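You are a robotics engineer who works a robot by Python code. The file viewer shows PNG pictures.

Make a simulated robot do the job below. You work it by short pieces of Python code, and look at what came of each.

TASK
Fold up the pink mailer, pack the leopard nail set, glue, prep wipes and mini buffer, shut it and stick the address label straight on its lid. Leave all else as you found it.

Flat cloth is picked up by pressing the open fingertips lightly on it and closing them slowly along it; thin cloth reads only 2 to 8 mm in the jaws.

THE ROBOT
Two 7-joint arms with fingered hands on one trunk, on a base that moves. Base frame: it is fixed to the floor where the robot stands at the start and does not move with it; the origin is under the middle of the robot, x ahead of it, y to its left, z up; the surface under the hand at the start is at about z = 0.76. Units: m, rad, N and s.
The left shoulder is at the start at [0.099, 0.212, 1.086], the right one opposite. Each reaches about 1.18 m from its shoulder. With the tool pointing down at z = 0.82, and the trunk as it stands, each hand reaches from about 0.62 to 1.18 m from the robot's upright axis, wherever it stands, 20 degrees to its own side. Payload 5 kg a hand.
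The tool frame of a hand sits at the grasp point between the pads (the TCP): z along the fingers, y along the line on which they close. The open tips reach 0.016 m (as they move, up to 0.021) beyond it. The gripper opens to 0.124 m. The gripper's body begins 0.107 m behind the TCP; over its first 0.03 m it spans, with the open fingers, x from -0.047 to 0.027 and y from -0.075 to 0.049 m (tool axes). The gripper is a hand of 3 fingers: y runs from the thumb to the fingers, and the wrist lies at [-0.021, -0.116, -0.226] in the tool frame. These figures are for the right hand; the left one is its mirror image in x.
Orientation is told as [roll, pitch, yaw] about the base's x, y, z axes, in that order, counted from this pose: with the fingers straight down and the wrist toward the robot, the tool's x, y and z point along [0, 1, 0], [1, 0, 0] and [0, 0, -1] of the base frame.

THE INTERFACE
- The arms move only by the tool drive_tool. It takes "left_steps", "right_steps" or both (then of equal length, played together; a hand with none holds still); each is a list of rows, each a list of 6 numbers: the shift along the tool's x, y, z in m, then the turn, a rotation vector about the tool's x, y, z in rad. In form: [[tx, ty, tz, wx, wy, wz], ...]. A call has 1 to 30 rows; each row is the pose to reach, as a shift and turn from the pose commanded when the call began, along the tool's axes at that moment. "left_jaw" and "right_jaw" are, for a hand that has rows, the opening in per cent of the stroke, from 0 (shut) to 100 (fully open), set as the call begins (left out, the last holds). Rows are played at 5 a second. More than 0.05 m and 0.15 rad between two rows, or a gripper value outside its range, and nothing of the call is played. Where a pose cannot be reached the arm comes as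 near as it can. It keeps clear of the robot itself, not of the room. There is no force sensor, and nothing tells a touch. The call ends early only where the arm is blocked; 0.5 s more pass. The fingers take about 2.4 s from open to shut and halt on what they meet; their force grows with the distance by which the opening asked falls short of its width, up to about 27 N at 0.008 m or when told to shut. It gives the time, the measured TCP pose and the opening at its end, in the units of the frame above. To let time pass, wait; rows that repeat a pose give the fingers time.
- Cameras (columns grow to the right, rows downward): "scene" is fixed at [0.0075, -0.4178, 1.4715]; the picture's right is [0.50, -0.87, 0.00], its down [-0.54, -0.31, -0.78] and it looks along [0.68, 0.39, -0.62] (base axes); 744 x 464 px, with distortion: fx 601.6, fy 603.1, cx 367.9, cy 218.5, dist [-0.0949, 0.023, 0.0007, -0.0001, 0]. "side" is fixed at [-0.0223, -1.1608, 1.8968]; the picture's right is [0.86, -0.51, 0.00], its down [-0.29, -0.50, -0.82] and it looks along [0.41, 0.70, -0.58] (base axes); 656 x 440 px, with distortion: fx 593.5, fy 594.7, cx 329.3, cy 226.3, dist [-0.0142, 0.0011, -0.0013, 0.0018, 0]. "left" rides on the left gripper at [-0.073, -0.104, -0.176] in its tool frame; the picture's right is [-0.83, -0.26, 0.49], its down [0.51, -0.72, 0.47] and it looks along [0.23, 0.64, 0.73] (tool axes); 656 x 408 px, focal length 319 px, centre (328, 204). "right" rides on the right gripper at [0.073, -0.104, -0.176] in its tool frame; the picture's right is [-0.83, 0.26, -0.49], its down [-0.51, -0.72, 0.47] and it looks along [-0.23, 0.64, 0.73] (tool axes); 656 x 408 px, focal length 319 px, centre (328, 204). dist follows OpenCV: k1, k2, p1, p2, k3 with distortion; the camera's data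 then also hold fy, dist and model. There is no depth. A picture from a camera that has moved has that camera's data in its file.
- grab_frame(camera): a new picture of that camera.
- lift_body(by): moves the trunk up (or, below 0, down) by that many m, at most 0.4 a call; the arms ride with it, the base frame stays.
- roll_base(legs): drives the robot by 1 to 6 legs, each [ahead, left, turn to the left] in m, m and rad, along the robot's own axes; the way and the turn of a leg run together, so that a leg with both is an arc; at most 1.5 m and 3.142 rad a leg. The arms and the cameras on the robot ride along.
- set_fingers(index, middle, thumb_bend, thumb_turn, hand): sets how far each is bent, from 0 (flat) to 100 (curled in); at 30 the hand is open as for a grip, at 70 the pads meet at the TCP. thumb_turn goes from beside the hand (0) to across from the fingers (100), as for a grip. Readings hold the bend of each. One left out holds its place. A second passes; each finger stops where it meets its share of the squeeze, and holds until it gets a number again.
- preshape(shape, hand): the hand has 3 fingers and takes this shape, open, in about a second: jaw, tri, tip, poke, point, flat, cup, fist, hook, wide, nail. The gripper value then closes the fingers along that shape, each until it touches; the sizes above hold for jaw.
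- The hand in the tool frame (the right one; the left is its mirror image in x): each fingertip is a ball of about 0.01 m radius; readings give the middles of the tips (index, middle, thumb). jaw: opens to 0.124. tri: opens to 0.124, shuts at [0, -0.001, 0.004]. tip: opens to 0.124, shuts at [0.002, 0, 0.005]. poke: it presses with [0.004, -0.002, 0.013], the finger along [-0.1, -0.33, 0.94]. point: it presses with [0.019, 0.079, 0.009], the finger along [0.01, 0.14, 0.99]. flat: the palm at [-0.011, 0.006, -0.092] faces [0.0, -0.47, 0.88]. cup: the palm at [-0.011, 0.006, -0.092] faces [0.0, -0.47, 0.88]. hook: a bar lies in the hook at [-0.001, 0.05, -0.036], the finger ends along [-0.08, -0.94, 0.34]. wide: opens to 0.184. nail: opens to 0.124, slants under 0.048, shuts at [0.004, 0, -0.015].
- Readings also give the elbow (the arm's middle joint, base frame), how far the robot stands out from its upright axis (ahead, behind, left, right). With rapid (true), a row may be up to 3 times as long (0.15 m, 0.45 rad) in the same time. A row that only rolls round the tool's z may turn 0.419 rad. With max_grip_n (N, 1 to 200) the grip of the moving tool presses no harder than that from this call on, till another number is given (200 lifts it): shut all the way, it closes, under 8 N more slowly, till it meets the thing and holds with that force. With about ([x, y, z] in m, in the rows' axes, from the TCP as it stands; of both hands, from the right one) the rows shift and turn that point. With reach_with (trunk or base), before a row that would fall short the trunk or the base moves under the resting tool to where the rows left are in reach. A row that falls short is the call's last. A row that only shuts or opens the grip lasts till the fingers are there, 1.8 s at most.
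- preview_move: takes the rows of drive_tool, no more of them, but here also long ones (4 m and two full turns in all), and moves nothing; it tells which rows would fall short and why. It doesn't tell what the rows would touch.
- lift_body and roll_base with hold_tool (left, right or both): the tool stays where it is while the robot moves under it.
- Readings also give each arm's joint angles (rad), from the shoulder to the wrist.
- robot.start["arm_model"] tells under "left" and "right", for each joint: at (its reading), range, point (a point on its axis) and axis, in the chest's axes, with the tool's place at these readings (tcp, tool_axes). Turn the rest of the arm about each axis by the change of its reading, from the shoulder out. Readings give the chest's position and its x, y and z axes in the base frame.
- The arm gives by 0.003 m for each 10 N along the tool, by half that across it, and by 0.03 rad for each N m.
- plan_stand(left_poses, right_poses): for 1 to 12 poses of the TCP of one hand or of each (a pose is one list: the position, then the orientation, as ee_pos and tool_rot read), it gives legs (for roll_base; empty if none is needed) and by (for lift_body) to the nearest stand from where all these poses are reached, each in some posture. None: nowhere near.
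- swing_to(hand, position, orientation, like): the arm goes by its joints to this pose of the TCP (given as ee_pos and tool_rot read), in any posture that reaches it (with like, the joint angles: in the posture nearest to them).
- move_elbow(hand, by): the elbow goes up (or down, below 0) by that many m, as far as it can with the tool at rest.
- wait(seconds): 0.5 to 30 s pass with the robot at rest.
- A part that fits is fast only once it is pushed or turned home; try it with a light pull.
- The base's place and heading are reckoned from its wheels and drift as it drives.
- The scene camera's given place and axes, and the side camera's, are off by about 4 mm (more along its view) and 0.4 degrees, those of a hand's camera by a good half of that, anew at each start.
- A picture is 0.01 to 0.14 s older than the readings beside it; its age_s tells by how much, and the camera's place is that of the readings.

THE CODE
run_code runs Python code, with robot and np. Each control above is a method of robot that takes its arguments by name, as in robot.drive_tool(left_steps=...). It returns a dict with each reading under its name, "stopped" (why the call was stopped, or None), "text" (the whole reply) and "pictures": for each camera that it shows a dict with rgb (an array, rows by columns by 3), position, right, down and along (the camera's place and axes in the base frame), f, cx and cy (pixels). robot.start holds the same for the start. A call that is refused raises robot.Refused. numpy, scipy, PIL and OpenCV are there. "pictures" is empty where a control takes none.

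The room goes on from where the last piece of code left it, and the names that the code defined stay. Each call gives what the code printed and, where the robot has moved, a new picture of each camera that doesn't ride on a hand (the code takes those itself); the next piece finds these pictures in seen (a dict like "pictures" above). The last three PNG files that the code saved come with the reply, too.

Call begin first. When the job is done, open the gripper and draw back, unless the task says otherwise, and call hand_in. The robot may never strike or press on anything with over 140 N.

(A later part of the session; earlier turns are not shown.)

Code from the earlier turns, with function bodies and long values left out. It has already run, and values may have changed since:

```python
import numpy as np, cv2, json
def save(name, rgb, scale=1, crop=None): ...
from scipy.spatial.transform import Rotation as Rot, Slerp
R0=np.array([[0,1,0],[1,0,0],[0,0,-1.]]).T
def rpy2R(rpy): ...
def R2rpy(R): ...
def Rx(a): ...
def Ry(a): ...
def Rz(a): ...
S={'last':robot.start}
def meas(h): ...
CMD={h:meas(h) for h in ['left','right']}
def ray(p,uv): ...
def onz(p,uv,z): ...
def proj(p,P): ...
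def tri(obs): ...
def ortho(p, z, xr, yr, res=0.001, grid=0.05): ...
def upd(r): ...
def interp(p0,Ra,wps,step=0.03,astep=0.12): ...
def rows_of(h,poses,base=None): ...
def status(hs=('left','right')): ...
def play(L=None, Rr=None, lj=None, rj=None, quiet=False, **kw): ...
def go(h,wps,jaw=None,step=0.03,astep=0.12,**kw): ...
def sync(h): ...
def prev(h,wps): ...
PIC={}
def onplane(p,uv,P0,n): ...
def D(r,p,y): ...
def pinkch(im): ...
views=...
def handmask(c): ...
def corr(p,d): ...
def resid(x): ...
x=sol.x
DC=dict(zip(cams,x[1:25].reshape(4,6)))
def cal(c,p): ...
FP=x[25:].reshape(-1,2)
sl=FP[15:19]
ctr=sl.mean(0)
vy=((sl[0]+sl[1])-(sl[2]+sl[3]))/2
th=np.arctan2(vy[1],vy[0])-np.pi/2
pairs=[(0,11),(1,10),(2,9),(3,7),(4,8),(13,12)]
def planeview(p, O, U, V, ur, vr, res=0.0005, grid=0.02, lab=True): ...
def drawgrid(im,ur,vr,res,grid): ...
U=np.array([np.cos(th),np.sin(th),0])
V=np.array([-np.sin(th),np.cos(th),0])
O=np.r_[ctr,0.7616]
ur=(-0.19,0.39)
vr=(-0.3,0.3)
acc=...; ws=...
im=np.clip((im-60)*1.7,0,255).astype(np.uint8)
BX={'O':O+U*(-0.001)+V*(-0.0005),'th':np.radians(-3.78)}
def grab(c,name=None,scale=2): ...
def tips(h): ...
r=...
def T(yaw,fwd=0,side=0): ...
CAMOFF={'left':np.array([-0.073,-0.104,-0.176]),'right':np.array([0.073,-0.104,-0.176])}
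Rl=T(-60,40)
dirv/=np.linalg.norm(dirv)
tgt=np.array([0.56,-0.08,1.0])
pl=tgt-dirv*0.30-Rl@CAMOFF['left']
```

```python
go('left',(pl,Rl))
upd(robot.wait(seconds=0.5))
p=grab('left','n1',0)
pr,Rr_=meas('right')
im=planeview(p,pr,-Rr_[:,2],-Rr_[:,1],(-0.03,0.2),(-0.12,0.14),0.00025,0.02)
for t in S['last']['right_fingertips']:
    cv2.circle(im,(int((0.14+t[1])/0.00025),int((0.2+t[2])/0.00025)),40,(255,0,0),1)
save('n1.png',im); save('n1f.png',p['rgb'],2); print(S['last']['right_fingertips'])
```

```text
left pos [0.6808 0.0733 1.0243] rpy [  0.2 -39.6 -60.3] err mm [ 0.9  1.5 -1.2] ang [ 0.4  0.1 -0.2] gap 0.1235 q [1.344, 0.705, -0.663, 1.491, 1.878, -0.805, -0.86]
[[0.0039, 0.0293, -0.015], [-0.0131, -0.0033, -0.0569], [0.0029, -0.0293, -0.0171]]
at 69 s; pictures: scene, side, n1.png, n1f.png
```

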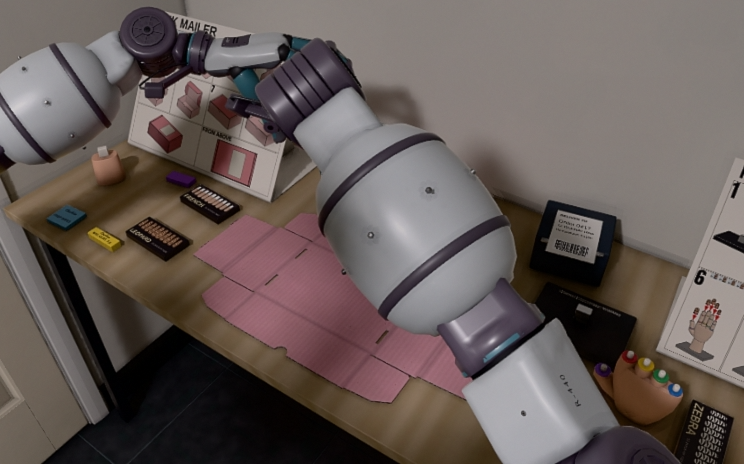

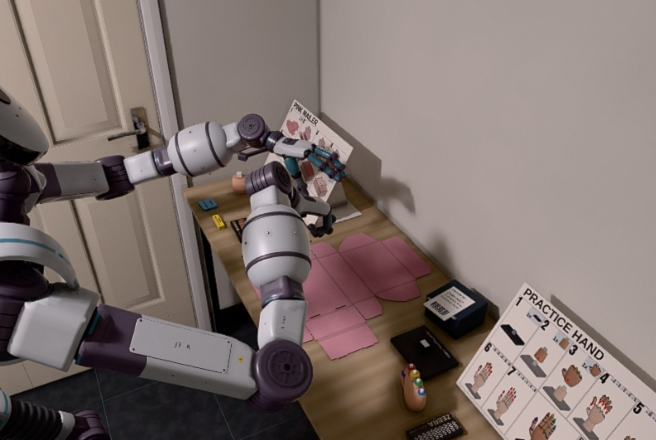

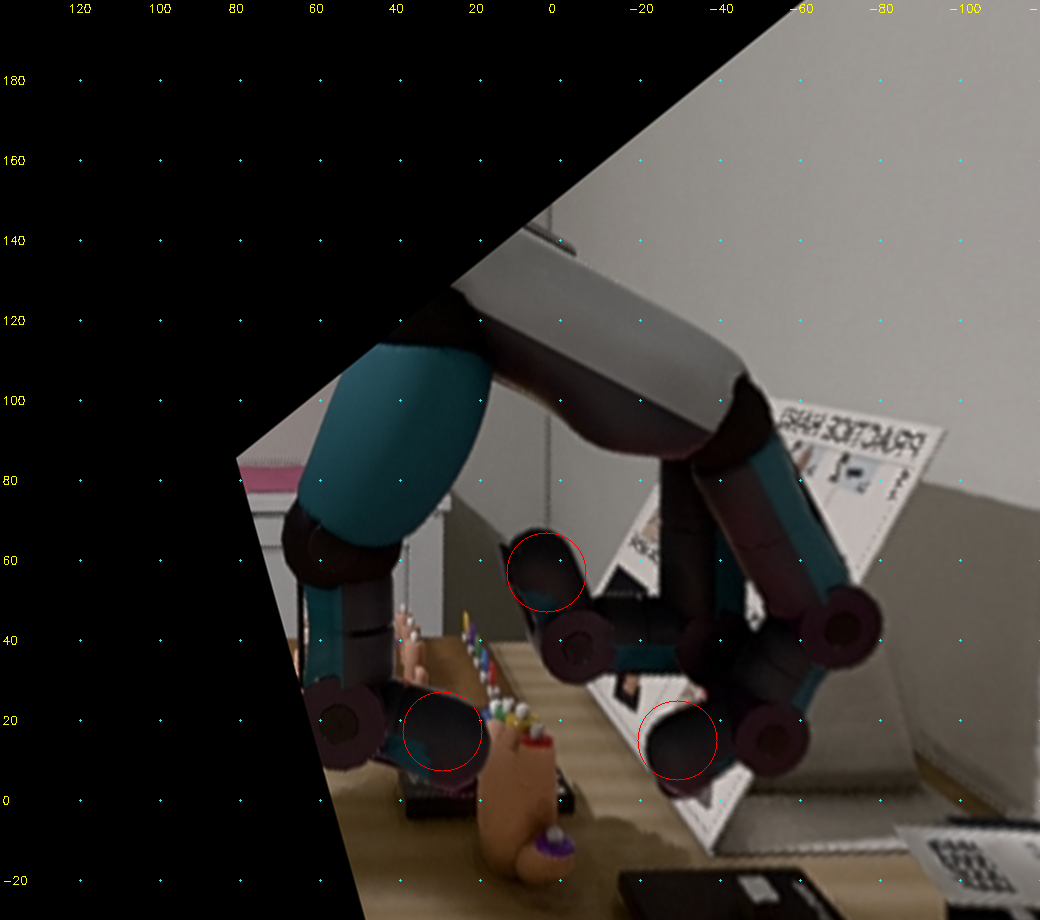

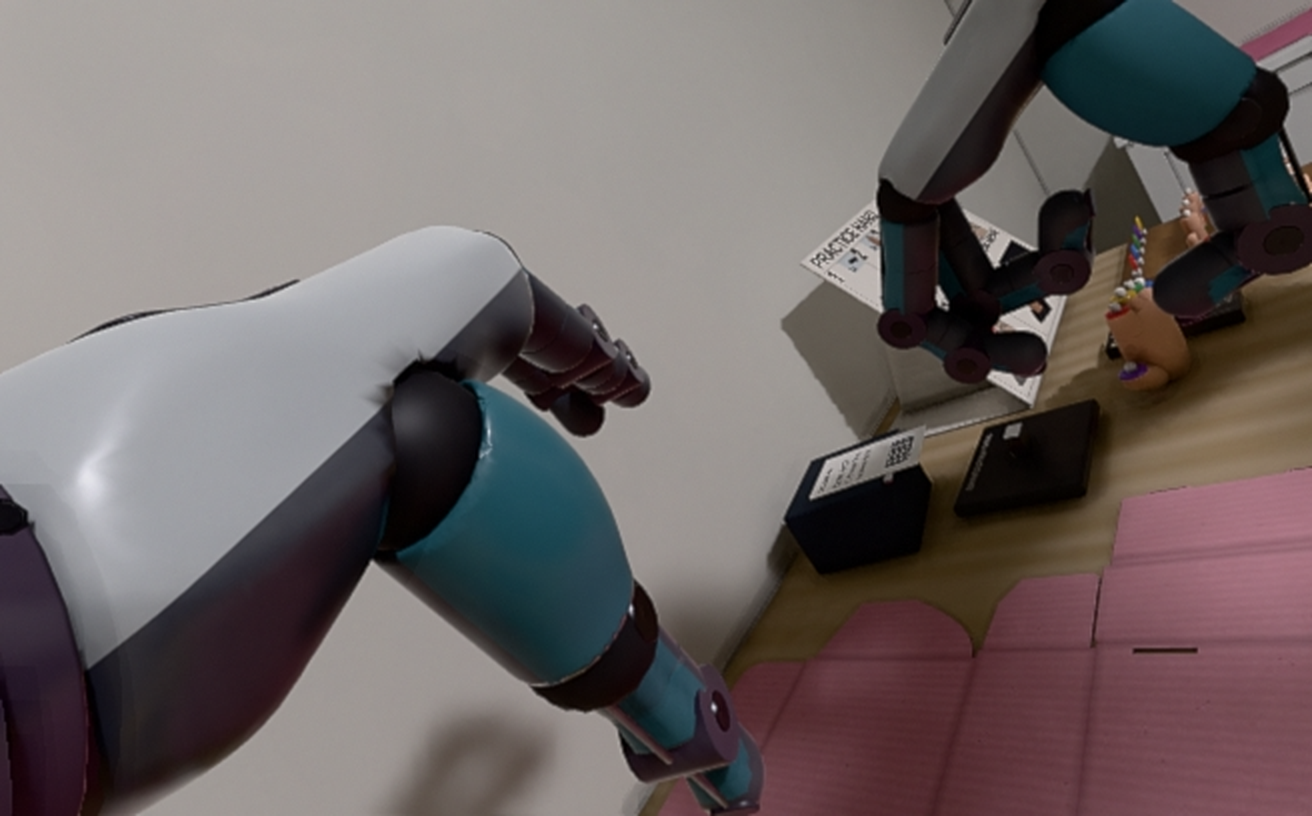

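```python
go('right',(np.array([0.55,-0.12,0.93]),T(0,0)))
SH=[]
def snap(label):
    p=grab('left','tmp',0); pr,Rr_=meas('right')
    im=planeview(p,pr,-Rr_[:,2],-Rr_[:,1],(-0.04,0.16),(-0.15,0.12),0.0006,0.02)
    for t in S['last']['right_fingertips']:
        cv2.circle(im,(int((0.12+t[1])/0.0006),int((0.16+t[2])/0.0006)),16,(255,0,0),1)
    cv2.putText(im,label,(40,30),0,0.6,(255,255,255),1); SH.append(im); print(label,S['last']['right_fingertips'],S['last']['right_bend'])
upd(robot.set_fingers(index=10,hand='right')); snap('nail idx10')
play(Rr=[CMD['right']]*3,rj=30,quiet=True); snap('jaw30 after')
upd(robot.set_fingers(thumb_bend=0,hand='right')); snap('nail th0')
upd(robot.set_fingers(thumb_turn=0,hand='right')); snap('nail th0 turn0')
for s in ['poke','point','hook','flat']:
    upd(robot.preshape(shape=s,hand='right')); snap(s)
upd(robot.preshape(shape='jaw',hand='right')); snap('jaw')
save('sh.png',np.vstack([np.hstack(SH[i:i+3]) for i in (0,3,6)]))
SH=[]
for b in (0,15,45,55,70,85):
    upd(robot.set_fingers(index=b,middle=b,thumb_bend=b,hand='right')); snap('all %d'%b)
upd(robot.preshape(shape='jaw',hand='right'))
play(Rr=[CMD['right']]*3,rj=50,quiet=True); snap('jaw50')
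play(Rr=[CMD['right']]*3,rj=20,quiet=True); snap('jaw20')
play(Rr=[CMD['right']]*3,rj=0,quiet=True,max_grip_n=8); snap('jaw0')
save('sh2.png',np.vstack([np.hstack(SH[i:i+3]) for i in (0,3,6)]))
```

```text
right pos [ 0.5531 -0.1197  0.9344] rpy [-0.3 -0.5  0.2] err mm [3.1 0.3 4.4] ang [-0.3 -0.5  0.2] gap 0.0374 q [1.435, 0.567, -0.969, 1.957, 0.56, -1.642, 1.012]
nail idx10 [[0.0109, 0.0564, -0.0062], [-0.0131, -0.0033, -0.0569], [0.0029, -0.0293, -0.0171]] [43.0, 93.0, 50.0, 100.0]
jaw30 after [[0.0044, 0.0284, -0.0155], [-0.0131, -0.0033, -0.0569], [0.0027, -0.0294, -0.0168]] [70.0, 93.0, 50.0, 100.0]
nail th0 [[0.0042, 0.0285, -0.0144], [-0.013, -0.0041, -0.0554], [-0.0116, -0.0713, -0.0029]] [70.0, 93.0, 38.0, 100.0]
nail th0 turn0 [[0.0042, 0.0285, -0.0144], [-0.013, -0.0041, -0.0554], [0.0103, -0.0987, -0.01]] [70.0, 93.0, 0.0, 95.0]
poke [[0.0022, 0.0088, 0.0055], [-0.0131, -0.0041, -0.0541], [0.0165, -0.0011, -0.042]] [65.0, 92.0, 100.0, 92.0]
point [[0.018, 0.0738, 0.0029], [-0.014, -0.0093, -0.062], [0.025, 0.0396, -0.0321]] [27.0, 96.0, 100.0, 65.0]
hook [[0.0118, 0.0439, -0.0189], [-0.0138, 0.0473, -0.0114], [0.0613, 0.06, -0.051]] [58.0, 50.0, 34.0, 19.0]
flat [[0.0167, 0.1169, -0.028], [-0.0153, 0.1255, -0.019], [0.0532, 0.0689, -0.0581]] [2.0, 3.0, 32.0, 1.0]
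jaw [[0.0092, 0.0737, 0.0033], [-0.0156, 0.0749, 0.0053], [0.011, -0.0649, 0.0053]] [29.0, 28.0, 32.0, 91.0]
all 0 [[0.0134, 0.092, -0.0052], [-0.0155, 0.12, -0.0149], [-0.0035, -0.0963, -0.0107]] [18.0, 7.0, 4.0, 100.0]
all 15 [[0.0121, 0.0969, -0.008], [-0.0152, 0.1044, -0.0036], [-0.0025, -0.0858, -0.0034]] [14.0, 15.0, 23.0, 98.0]
all 45 [[0.0093, 0.0537, 0.0058], [-0.0161, 0.0551, 0.008], [0.0028, -0.0588, 0.0035]] [41.0, 39.0, 38.0, 97.0]
all 55 [[0.0093, 0.0336, 0.0053], [-0.0162, 0.033, 0.0047], [0.0067, -0.0348, 0.004]] [55.0, 55.0, 53.0, 98.0]
all 70 [[0.0087, 0.0101, 0.0053], [-0.0148, 0.0099, 0.005], [0.0073, -0.0126, 0.0034]] [69.0, 70.0, 71.0, 98.0]
all 85 [[0.0103, 0.0151, 0.0049], [-0.0138, -0.0137, -0.0197], [0.0105, 0.0012, -0.0012]] [66.0, 80.0, 74.0, 99.0]
jaw50 [[0.0089, 0.04, 0.0046], [-0.0147, 0.0411, 0.0054], [0.0009, -0.042, 0.003]] [50.0, 50.0, 50.0, 100.0]
jaw20 [[0.009, 0.0217, 0.0047], [-0.0153, 0.022, 0.0049], [0.0006, -0.0236, 0.0038]] [62.0, 62.0, 63.0, 100.0]
jaw0 [[0.0099, 0.0084, 0.0048], [-0.0147, 0.004, 0.0042], [-0.0005, -0.0044, 0.0033]] [70.0, 71.0, 70.0, 100.0]
at 95 s; pictures: scene, side, sh.png, sh2.png
```

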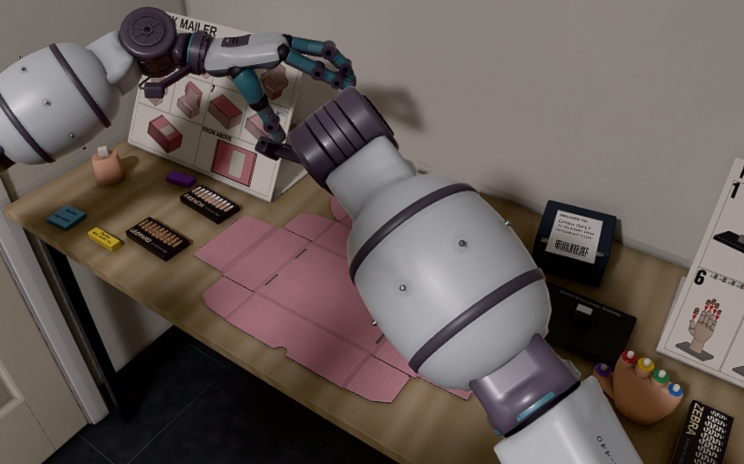

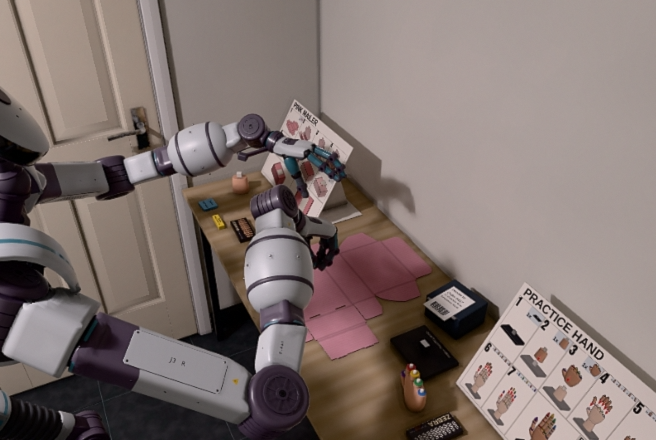

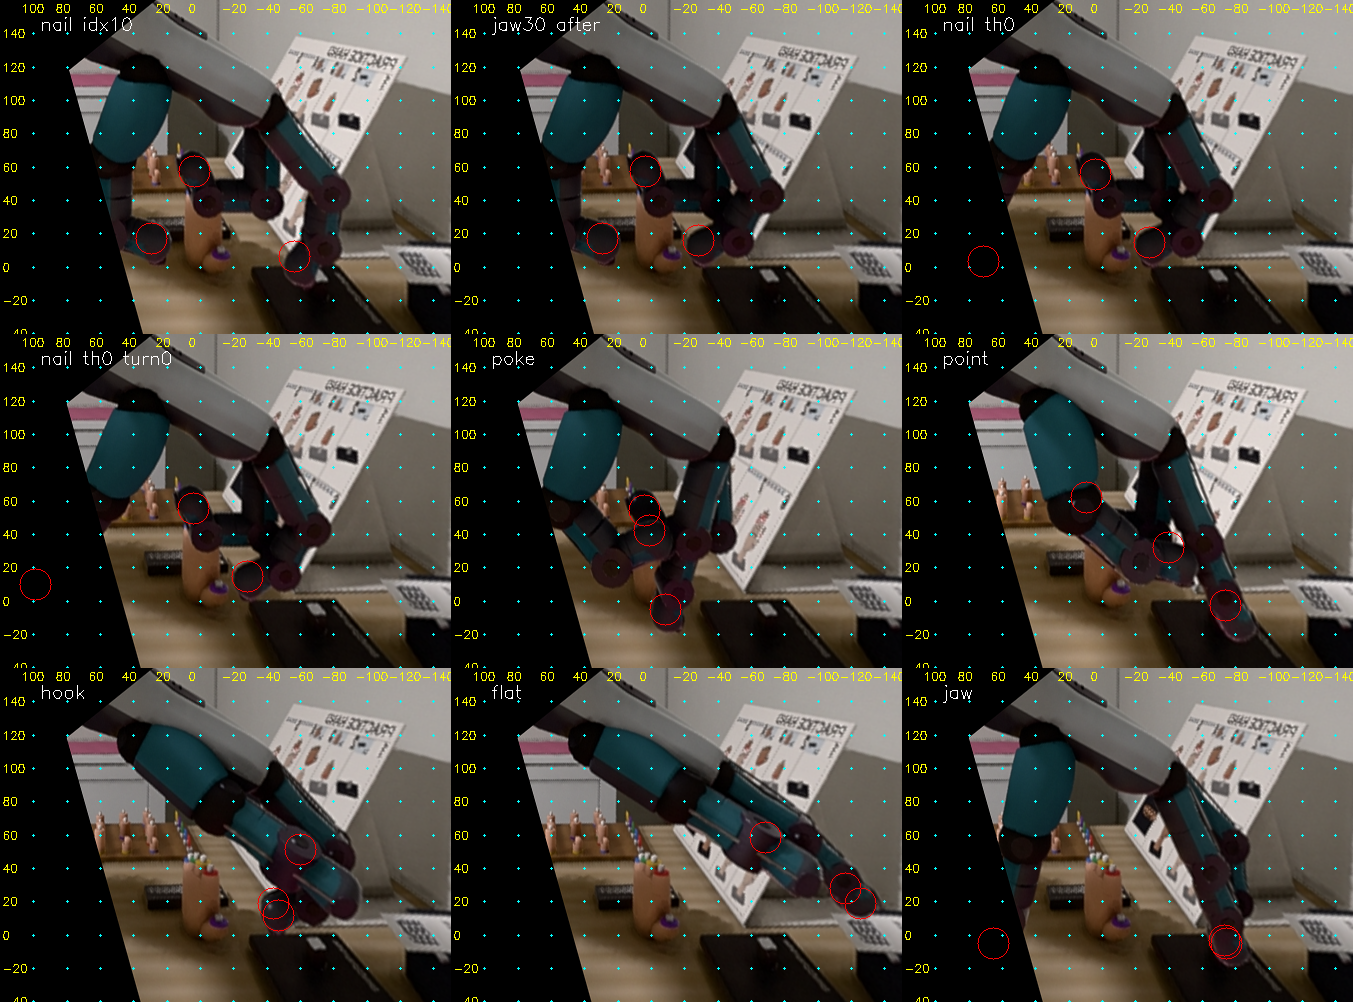

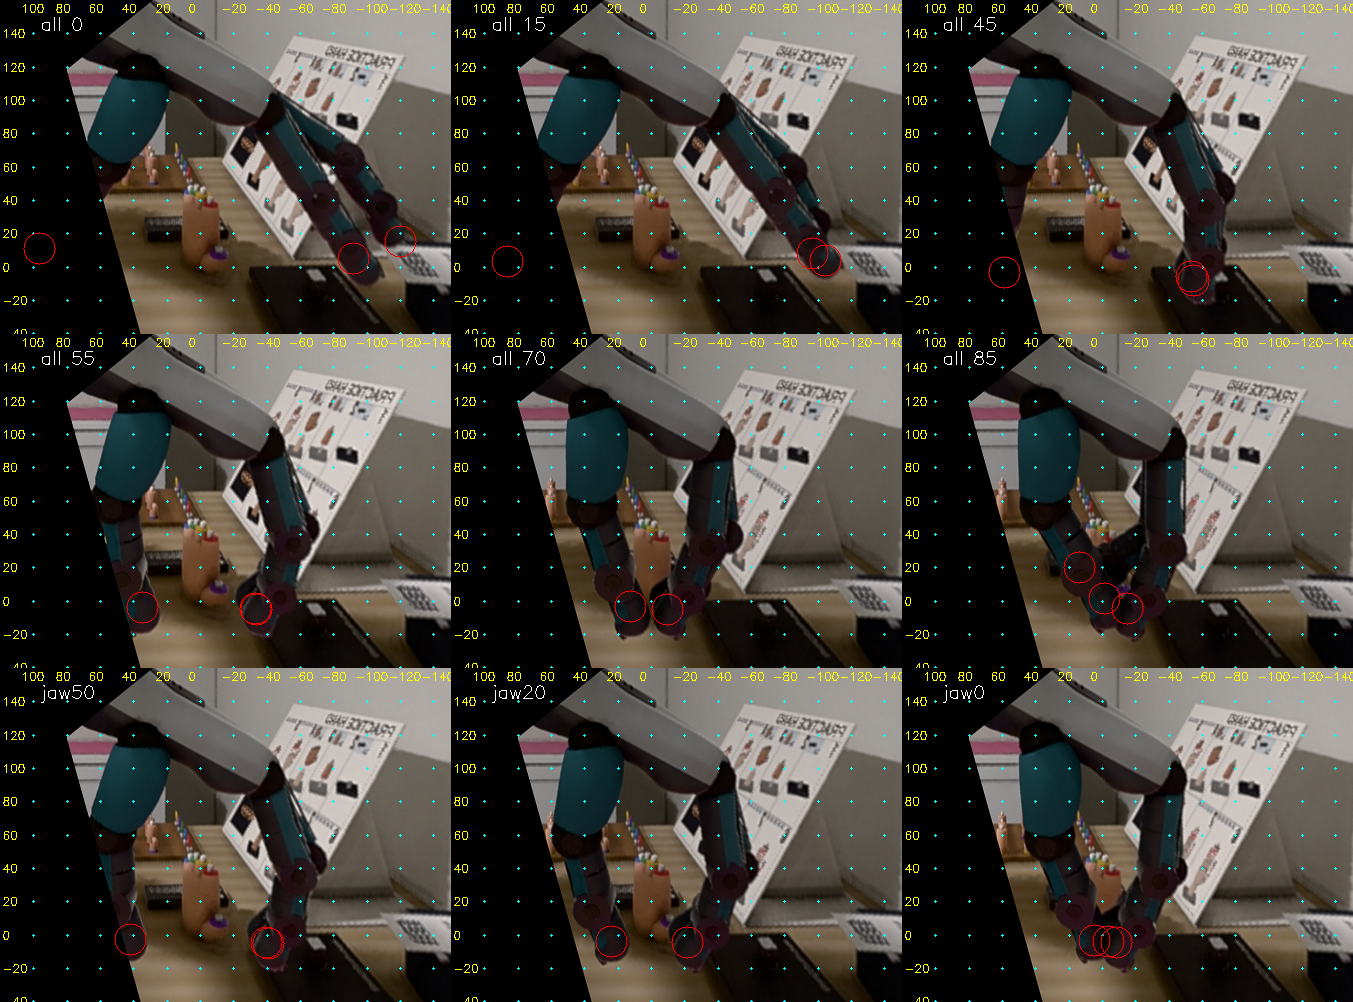

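```python
BX['O'][2]=0.7608
def BR(): return Rz(np.degrees(BX['th']))
def B(u,v,w=0): return BX['O']+BR()@np.array([u,v,w])/1000
def toB(P): return (np.array(P)-BX['O'])@BR()*1000
def TB(yaw,fwd=0,side=0): return BR()@T(yaw,fwd,side)
def hinge(pt,axis,deg):
    R=Rot.from_rotvec(np.array(axis,float)*np.radians(deg)).as_matrix(); M=np.eye(4); M[:3,:3]=R; M[:3,3]=np.array(pt)-R@np.array(pt,float); return M
ANG=dict(F=0,K=0,L=0,T=0,FL=0,FR=0,KL=0,KR=0,DL=0,DR=0,SL=0,SR=0,ML=0,MR=0,IL=0,IR=0)
def panels(a):
    P={}; I=np.eye(4)
    P['base']=(I,[(-74,-115.5),(-74,115.5),(74,115.5),(74,-115.5)])
    F=hinge((-74,0,0),(0,1,0),a['F']); K=hinge((74,0,0),(0,-1,0),a['K']); L=K@hinge((147.5,0,0),(0,-1,0),a['L'])
    P['F']=(F,[(-74,-112.5),(-74,112.5),(-147,112.5),(-147,11),(-139,8),(-136,0),(-139,-8),(-147,-11),(-147,-112.5)])
    P['K']=(K,[(74,-112.5),(74,112.5),(147.5,112.5),(147.5,-112.5)])
    P['L']=(L,[(147.5,-104.5),(147.5,104.5),(291,104.5),(291,-104.5)])
    P['T']=(L@hinge((291,0,0),(0,-1,0),a['T']),[(291,-100),(291,100),(339,100),(353,94),(359,80),(359,-80),(353,-94),(339,-100)])
    for s,n in((1,'L'),(-1,'R')):
        ear=[(77,112),(77,182),(130,182),(143,158),(146,112)]
        P['F'+n]=(F@hinge((0,112*s,0),(s,0,0),a['F'+n]),[(-u,v*s) for u,v in ear])
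        P['K'+n]=(K@hinge((0,112*s,0),(s,0,0),a['K'+n]),[(u,v*s) for u,v in ear])
        P['D'+n]=(L@hinge((0,104.5*s,0),(s,0,0),a['D'+n]),[(u,v*s) for u,v in [(150,104.5),(156,122),(172,141),(209,168.5),(263,168.5),(285,104.5)]])
        Sd=hinge((0,115.5*s,0),(s,0,0),a['S'+n]); M=Sd@hinge((0,188.5*s,0),(s,0,0),a['M'+n]); In=M@hinge((0,195*s,0),(s,0,0),a['I'+n])
        P['S'+n]=(Sd,[(-75.5,115.5*s),(75.5,115.5*s),(75.5,188.5*s),(-75.5,188.5*s)])
        P['M'+n]=(M,[(-72,188.5*s),(72,188.5*s),(72,195*s),(-72,195*s)])
        P['I'+n]=(In,[(u,v*s) for u,v in [(-72,195),(72,195),(69,266.5),(52,266.5),(52,269.5),(26,269.5),(26,266.5),(-26,266.5),(-26,269.5),(-52,269.5),(-52,266.5),(-69,266.5)]])
        for k,sg in (('a',1),('b',-1)): P['slot'+n+k]=(I,[(24*sg,107*s),(54*sg,107*s),(54*sg,111.5*s),(24*sg,111.5*s)])
    return P
def PP(name,u,v,w=0,**kw):
    a=dict(ANG); a.update(kw); M=panels(a)[name][0]; return B(*(M@np.array([u,v,w,1]))[:3])
def polys(a=None):
    out={}
    for k,(M,pl) in panels(a or ANG).items():
        q=np.c_[np.array(pl,float),np.zeros(len(pl)),np.ones(len(pl))]@M.T
        out[k]=BX['O']+q[:,:3]@BR().T/1000
    return out
def overlay(p,scale=2,crop=None,a=None,only=None,gain=1.0,draw=True):
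    im=cv2.resize(np.clip(np.asarray(p['rgb']).astype(float)*gain,0,255).astype(np.uint8),None,fx=scale,fy=scale,interpolation=cv2.INTER_CUBIC)
    if draw:
      for k,Q in polys(a).items():
        if only and k not in only: continue
        if ((Q-p['position'])@p['along']<0.02).any(): continue
        uv=(proj(p,Q)+0.5)*scale-0.5
        if np.abs(uv).max()>1e4: continue
        cv2.polylines(im,[np.round(uv*8).astype(np.int32)],True,(0,255,0),1,cv2.LINE_AA,3)
    if crop: im=im[int(crop[1]*scale):int(crop[3]*scale),int(crop[0]*scale):int(crop[2]*scale)]
    return im
def look(cs=('left','right'),draw=True,scale=2,**kw):
    for c in cs:
        p=grab(c,c,0)
        save('v_'+c+'.png',overlay(p,scale*(1.5 if c=='scene' else 1.75 if c=='side' else 1),(150,60,620,440) if c=='scene' else (170,120,500,400) if c=='side' else None,draw=draw,**kw))
def ft(h,i): return np.array(S['last'][h+'_fingertips'][i])
def pose_for(P,R,loc): return (np.array(P)-R@np.array(loc),R)
def settle(h,pose=None,n=2,tol=0.0006):
    pose=pose or CMD[h]
    for i in range(n):
        p,R=meas(h)
        if np.linalg.norm(p-pose[0])<tol and np.linalg.norm(Rot.from_matrix(R@pose[1].T).as_rotvec())<0.005: break
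        sync(h); go(h,[pose,pose],quiet=True)
    CMD[h]=pose
def st(h):
    p,R=meas(h); print(h,'tcpB',toB(p).round(1),'err',((p-CMD[h][0])@BR()*1000).round(1),'ang',np.degrees(Rot.from_matrix(R@CMD[h][1].T).as_rotvec()).round(1),'tipsB',toB(tips(h)).round(1).tolist(),'loc',(np.array(S['last'][h+'_fingertips'])*1000).round(1).tolist())
play(Rr=[CMD['right']]*2,rj=50,quiet=True,max_grip_n=200)
go('right',(B(-110,-140,170),TB(20)))
upd(robot.preshape(shape='poke',hand='left')); upd(robot.preshape(shape='nail',hand='right'))
go('left',[(B(40,110,200),TB(-55,10)),(B(25,70,45),TB(-55,0))])
settle('left'); st('left')
look(('left','right','scene'))
```

```text
right pos [ 0.4631 -0.159   0.9324] rpy [-0.2 -0.9 16.4] err mm [-1.  -0.5  1.6] ang [ 0.  -0.9  0.2] gap 0.0612 q [1.344, 0.775, -0.925, 2.194, 0.71, -1.496, 0.838]
left pos [0.6125 0.0433 0.8059] rpy [  0.2   0.1 -58.8] err mm [-0.2  1.2  0.1] ang [ 0.2 -0.1 -0.1] gap 0.0 q [1.47, 0.668, -1.108, 1.513, 1.332, -1.002, -0.365]
left tcpB [25.5 69.4 43.9] err [ 0.5 -0.6 -1.1] ang [-0.   0.3 -0.1] tipsB [[23.1, 64.9, 39.2], [34.6, 80.2, 99.6], [16.3, 67.3, 94.3]] loc [[-4.5, 2.3, 4.7], [13.4, -3.8, -55.8], [-9.0, -3.7, -50.3]]
at 108 s; pictures: scene, side, v_left.png, v_right.png, v_scene.png
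```

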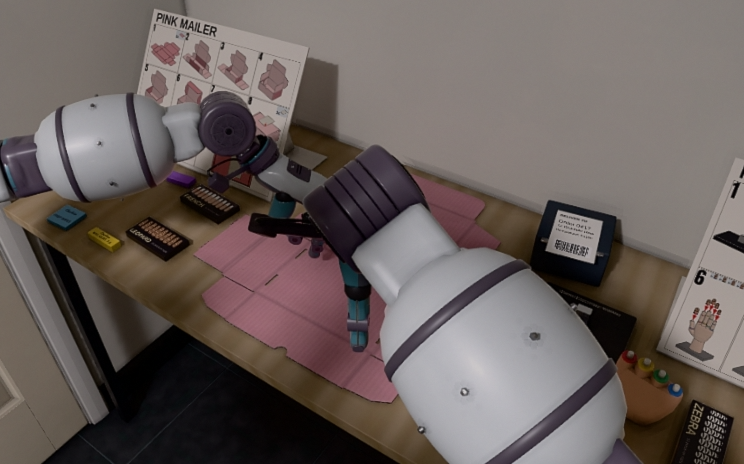

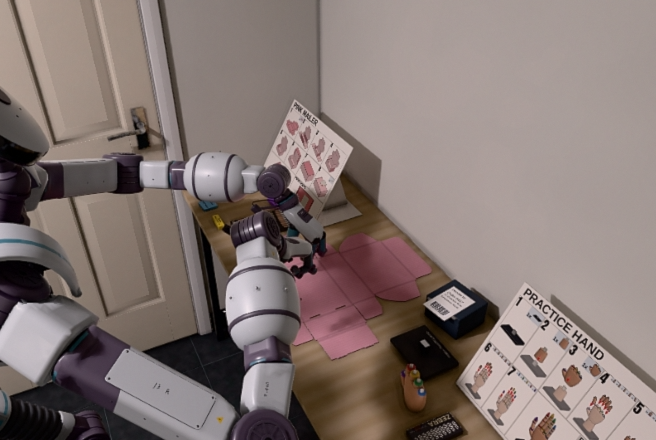

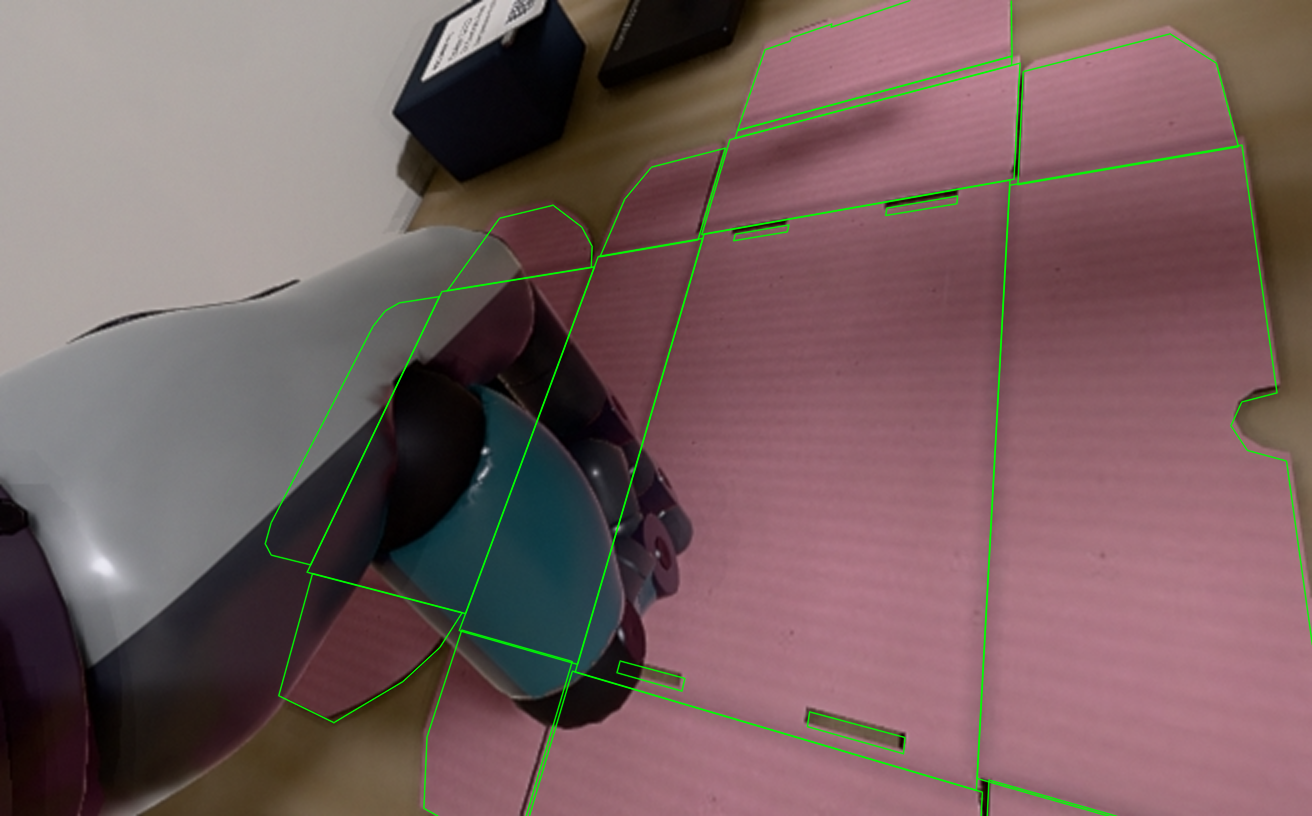

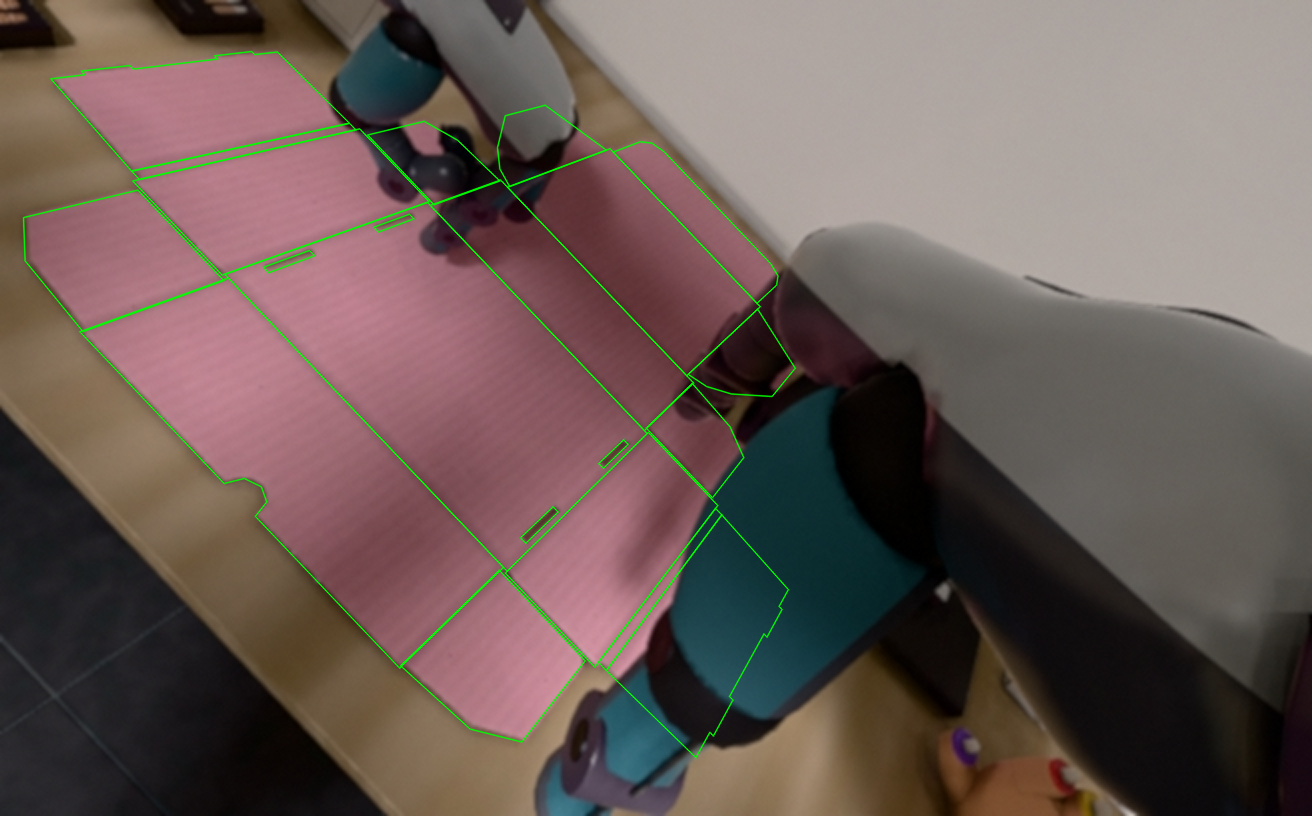

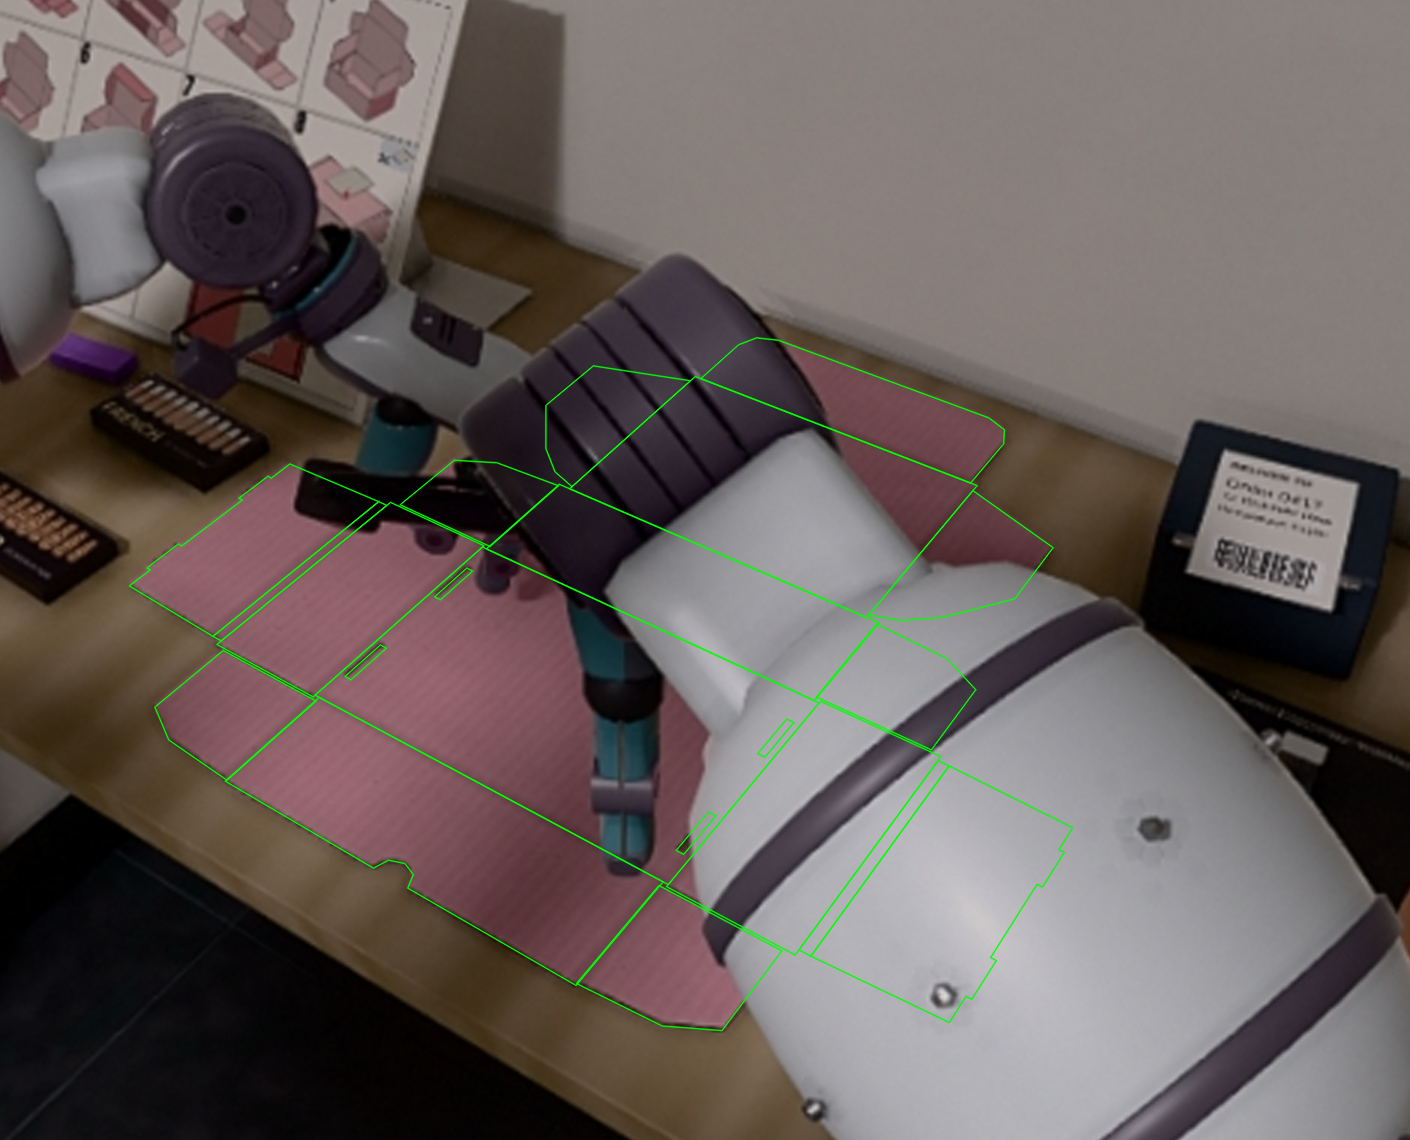

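```python
def rel(h,d,R=None,n=None,**kw):
    p,Rc=CMD[h]; tgt=(p+BR()@np.array(d)/1000, Rc if R is None else R)
    kw.setdefault('quiet',True)
    return go(h,tgt,**kw)
rel('left',(0,0,-22)); settle('left'); st('left')
for i in range(9):
    rel('left',(0,0,-1)); st('left')
```

```text
left tcpB [25.8 69.7 23. ] err [ 0.8 -0.3  0. ] ang [ 0.   0.3 -0. ] tipsB [[23.4, 65.3, 18.3], [34.8, 80.5, 78.8], [16.5, 67.6, 73.3]] loc [[-4.5, 2.3, 4.7], [13.4, -3.8, -55.8], [-9.0, -3.7, -50.3]]
left tcpB [26.6 71.  20.8] err [ 1.6  1.  -1.2] ang [ 0.   0.3 -0. ] tipsB [[24.2, 66.5, 16.1], [35.7, 81.8, 76.6], [17.3, 68.8, 71.1]] loc [[-4.5, 2.3, 4.7], [13.4, -3.8, -55.8], [-9.0, -3.7, -50.3]]
left tcpB [25.1 70.5 19.4] err [ 0.1  0.5 -1.6] ang [ 0.   0.3 -0. ] tipsB [[22.7, 66.0, 14.7], [34.2, 81.3, 75.2], [15.9, 68.3, 69.7]] loc [[-4.5, 2.3, 4.7], [13.4, -3.8, -55.8], [-9.0, -3.7, -50.3]]
left tcpB [25.5 70.7 19.6] err [ 0.5  0.7 -0.4] ang [ 0.   0.3 -0. ] tipsB [[23.1, 66.2, 14.9], [34.6, 81.5, 75.4], [16.3, 68.6, 69.9]] loc [[-4.5, 2.3, 4.7], [13.4, -3.8, -55.8], [-9.0, -3.7, -50.3]]
left tcpB [24.9 69.7 17.1] err [-0.1 -0.3 -1.9] ang [ 0.   0.3 -0. ] tipsB [[22.5, 65.2, 12.4], [33.9, 80.4, 72.9], [15.6, 67.5, 67.4]] loc [[-4.5, 2.3, 4.7], [13.4, -3.8, -55.8], [-9.0, -3.7, -50.3]]
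left tcpB [24.7 69.1 17.7] err [-0.3 -0.9 -0.3] ang [ 0.1  0.2 -0. ] tipsB [[22.3, 64.7, 13.0], [33.7, 79.9, 73.5], [15.4, 67.0, 68.0]] loc [[-4.5, 2.3, 4.7], [13.4, -3.8, -55.8], [-9.0, -3.7, -50.3]]
left tcpB [25.4 67.6 17.1] err [ 0.4 -2.4  0.1] ang [-0.1  0.2 -0. ] tipsB [[22.4, 64.3, 13.0], [34.4, 78.5, 72.8], [16.1, 65.5, 67.4]] loc [[-4.3, 1.0, 4.1], [13.4, -3.8, -55.8], [-9.0, -3.7, -50.3]]
left tcpB [26.  69.3 16.3] err [ 1.  -0.7  0.3] ang [-0.1  0.2 -0. ] tipsB [[21.0, 66.5, 13.1], [35.0, 80.2, 72.0], [16.7, 67.3, 66.6]] loc [[-5.7, -0.5, 3.2], [13.4, -3.8, -55.8], [-9.0, -3.7, -50.3]]
left tcpB [25.2 70.6 16.7] err [0.2 0.6 1.7] ang [-0.1  0.4 -0.1] tipsB [[21.4, 67.7, 12.8], [34.3, 81.5, 72.4], [16.3, 70.1, 66.2]] loc [[-4.7, 0.2, 3.9], [13.4, -3.8, -55.8], [-7.9, -4.8, -49.4]]
left tcpB [25.1 70.8 16.6] err [0.1 0.8 2.6] ang [-0.2  0.4 -0.2] tipsB [[21.3, 67.9, 12.7], [34.3, 81.8, 72.3], [15.2, 69.9, 66.6]] loc [[-4.7, 0.2, 3.9], [13.4, -3.8, -55.8], [-9.0, -4.9, -49.9]]
at 120 s; pictures: scene, side
```

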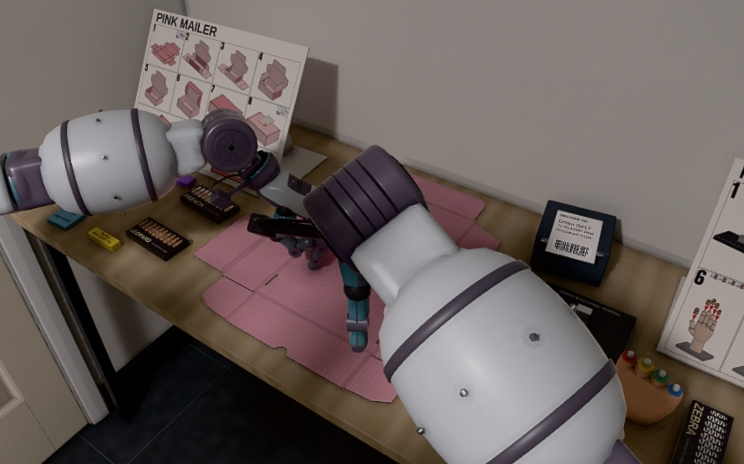

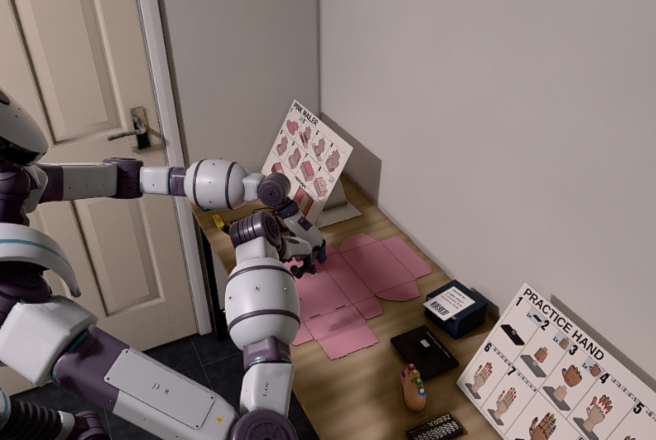

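```python
def fingers(h,wait=1.0,**kw):
    r=upd(robot.set_fingers(hand=h,**kw))
    if wait: r=upd(robot.wait(seconds=wait))
    print(h,'bend',r[h+'_bend'],'loc',(np.array(r[h+'_fingertips'])*1000).round(1).tolist())
play(Rr=[CMD['right']]*3,rj=30,quiet=True)
fingers('right',2.0,index=0)
Rn=TB(0,3)
go('right',[pose_for(B(-165,-70,100),Rn,ft('right',2)),pose_for(B(-165,-70,25),Rn,ft('right',2))])
settle('right',tol=0.001); st('right')
look(('left','right'))
```

```text
right bend [0.0, 93.0, 47.0, 100.0] loc [[16.2, 118.8, -30.0], [-13.2, -4.0, -55.6], [3.1, -29.2, -16.1]]
right pos [ 0.4426 -0.0905  0.7743] rpy [ 0.  -3.4 -3.6] err mm [-1.  -0.4  3. ] ang [-0.  -0.4  0.2] gap 0.1345 q [1.155, 0.579, -1.126, 2.093, 0.192, -1.592, 1.244]
right tcpB [-133.2  -73.2    9.2] err [ 1.8 -0.1 -1.3] ang [ 0.1 -0.2  0.1] tipsB [[-16.2, -56.9, 45.7], [-140.2, -86.5, 64.5], [-164.3, -69.8, 22.9]] loc [[16.2, 118.8, -30.0], [-13.2, -4.0, -55.6], [3.4, -30.3, -15.4]]
at 133 s; pictures: scene, side, v_left.png, v_right.png
```

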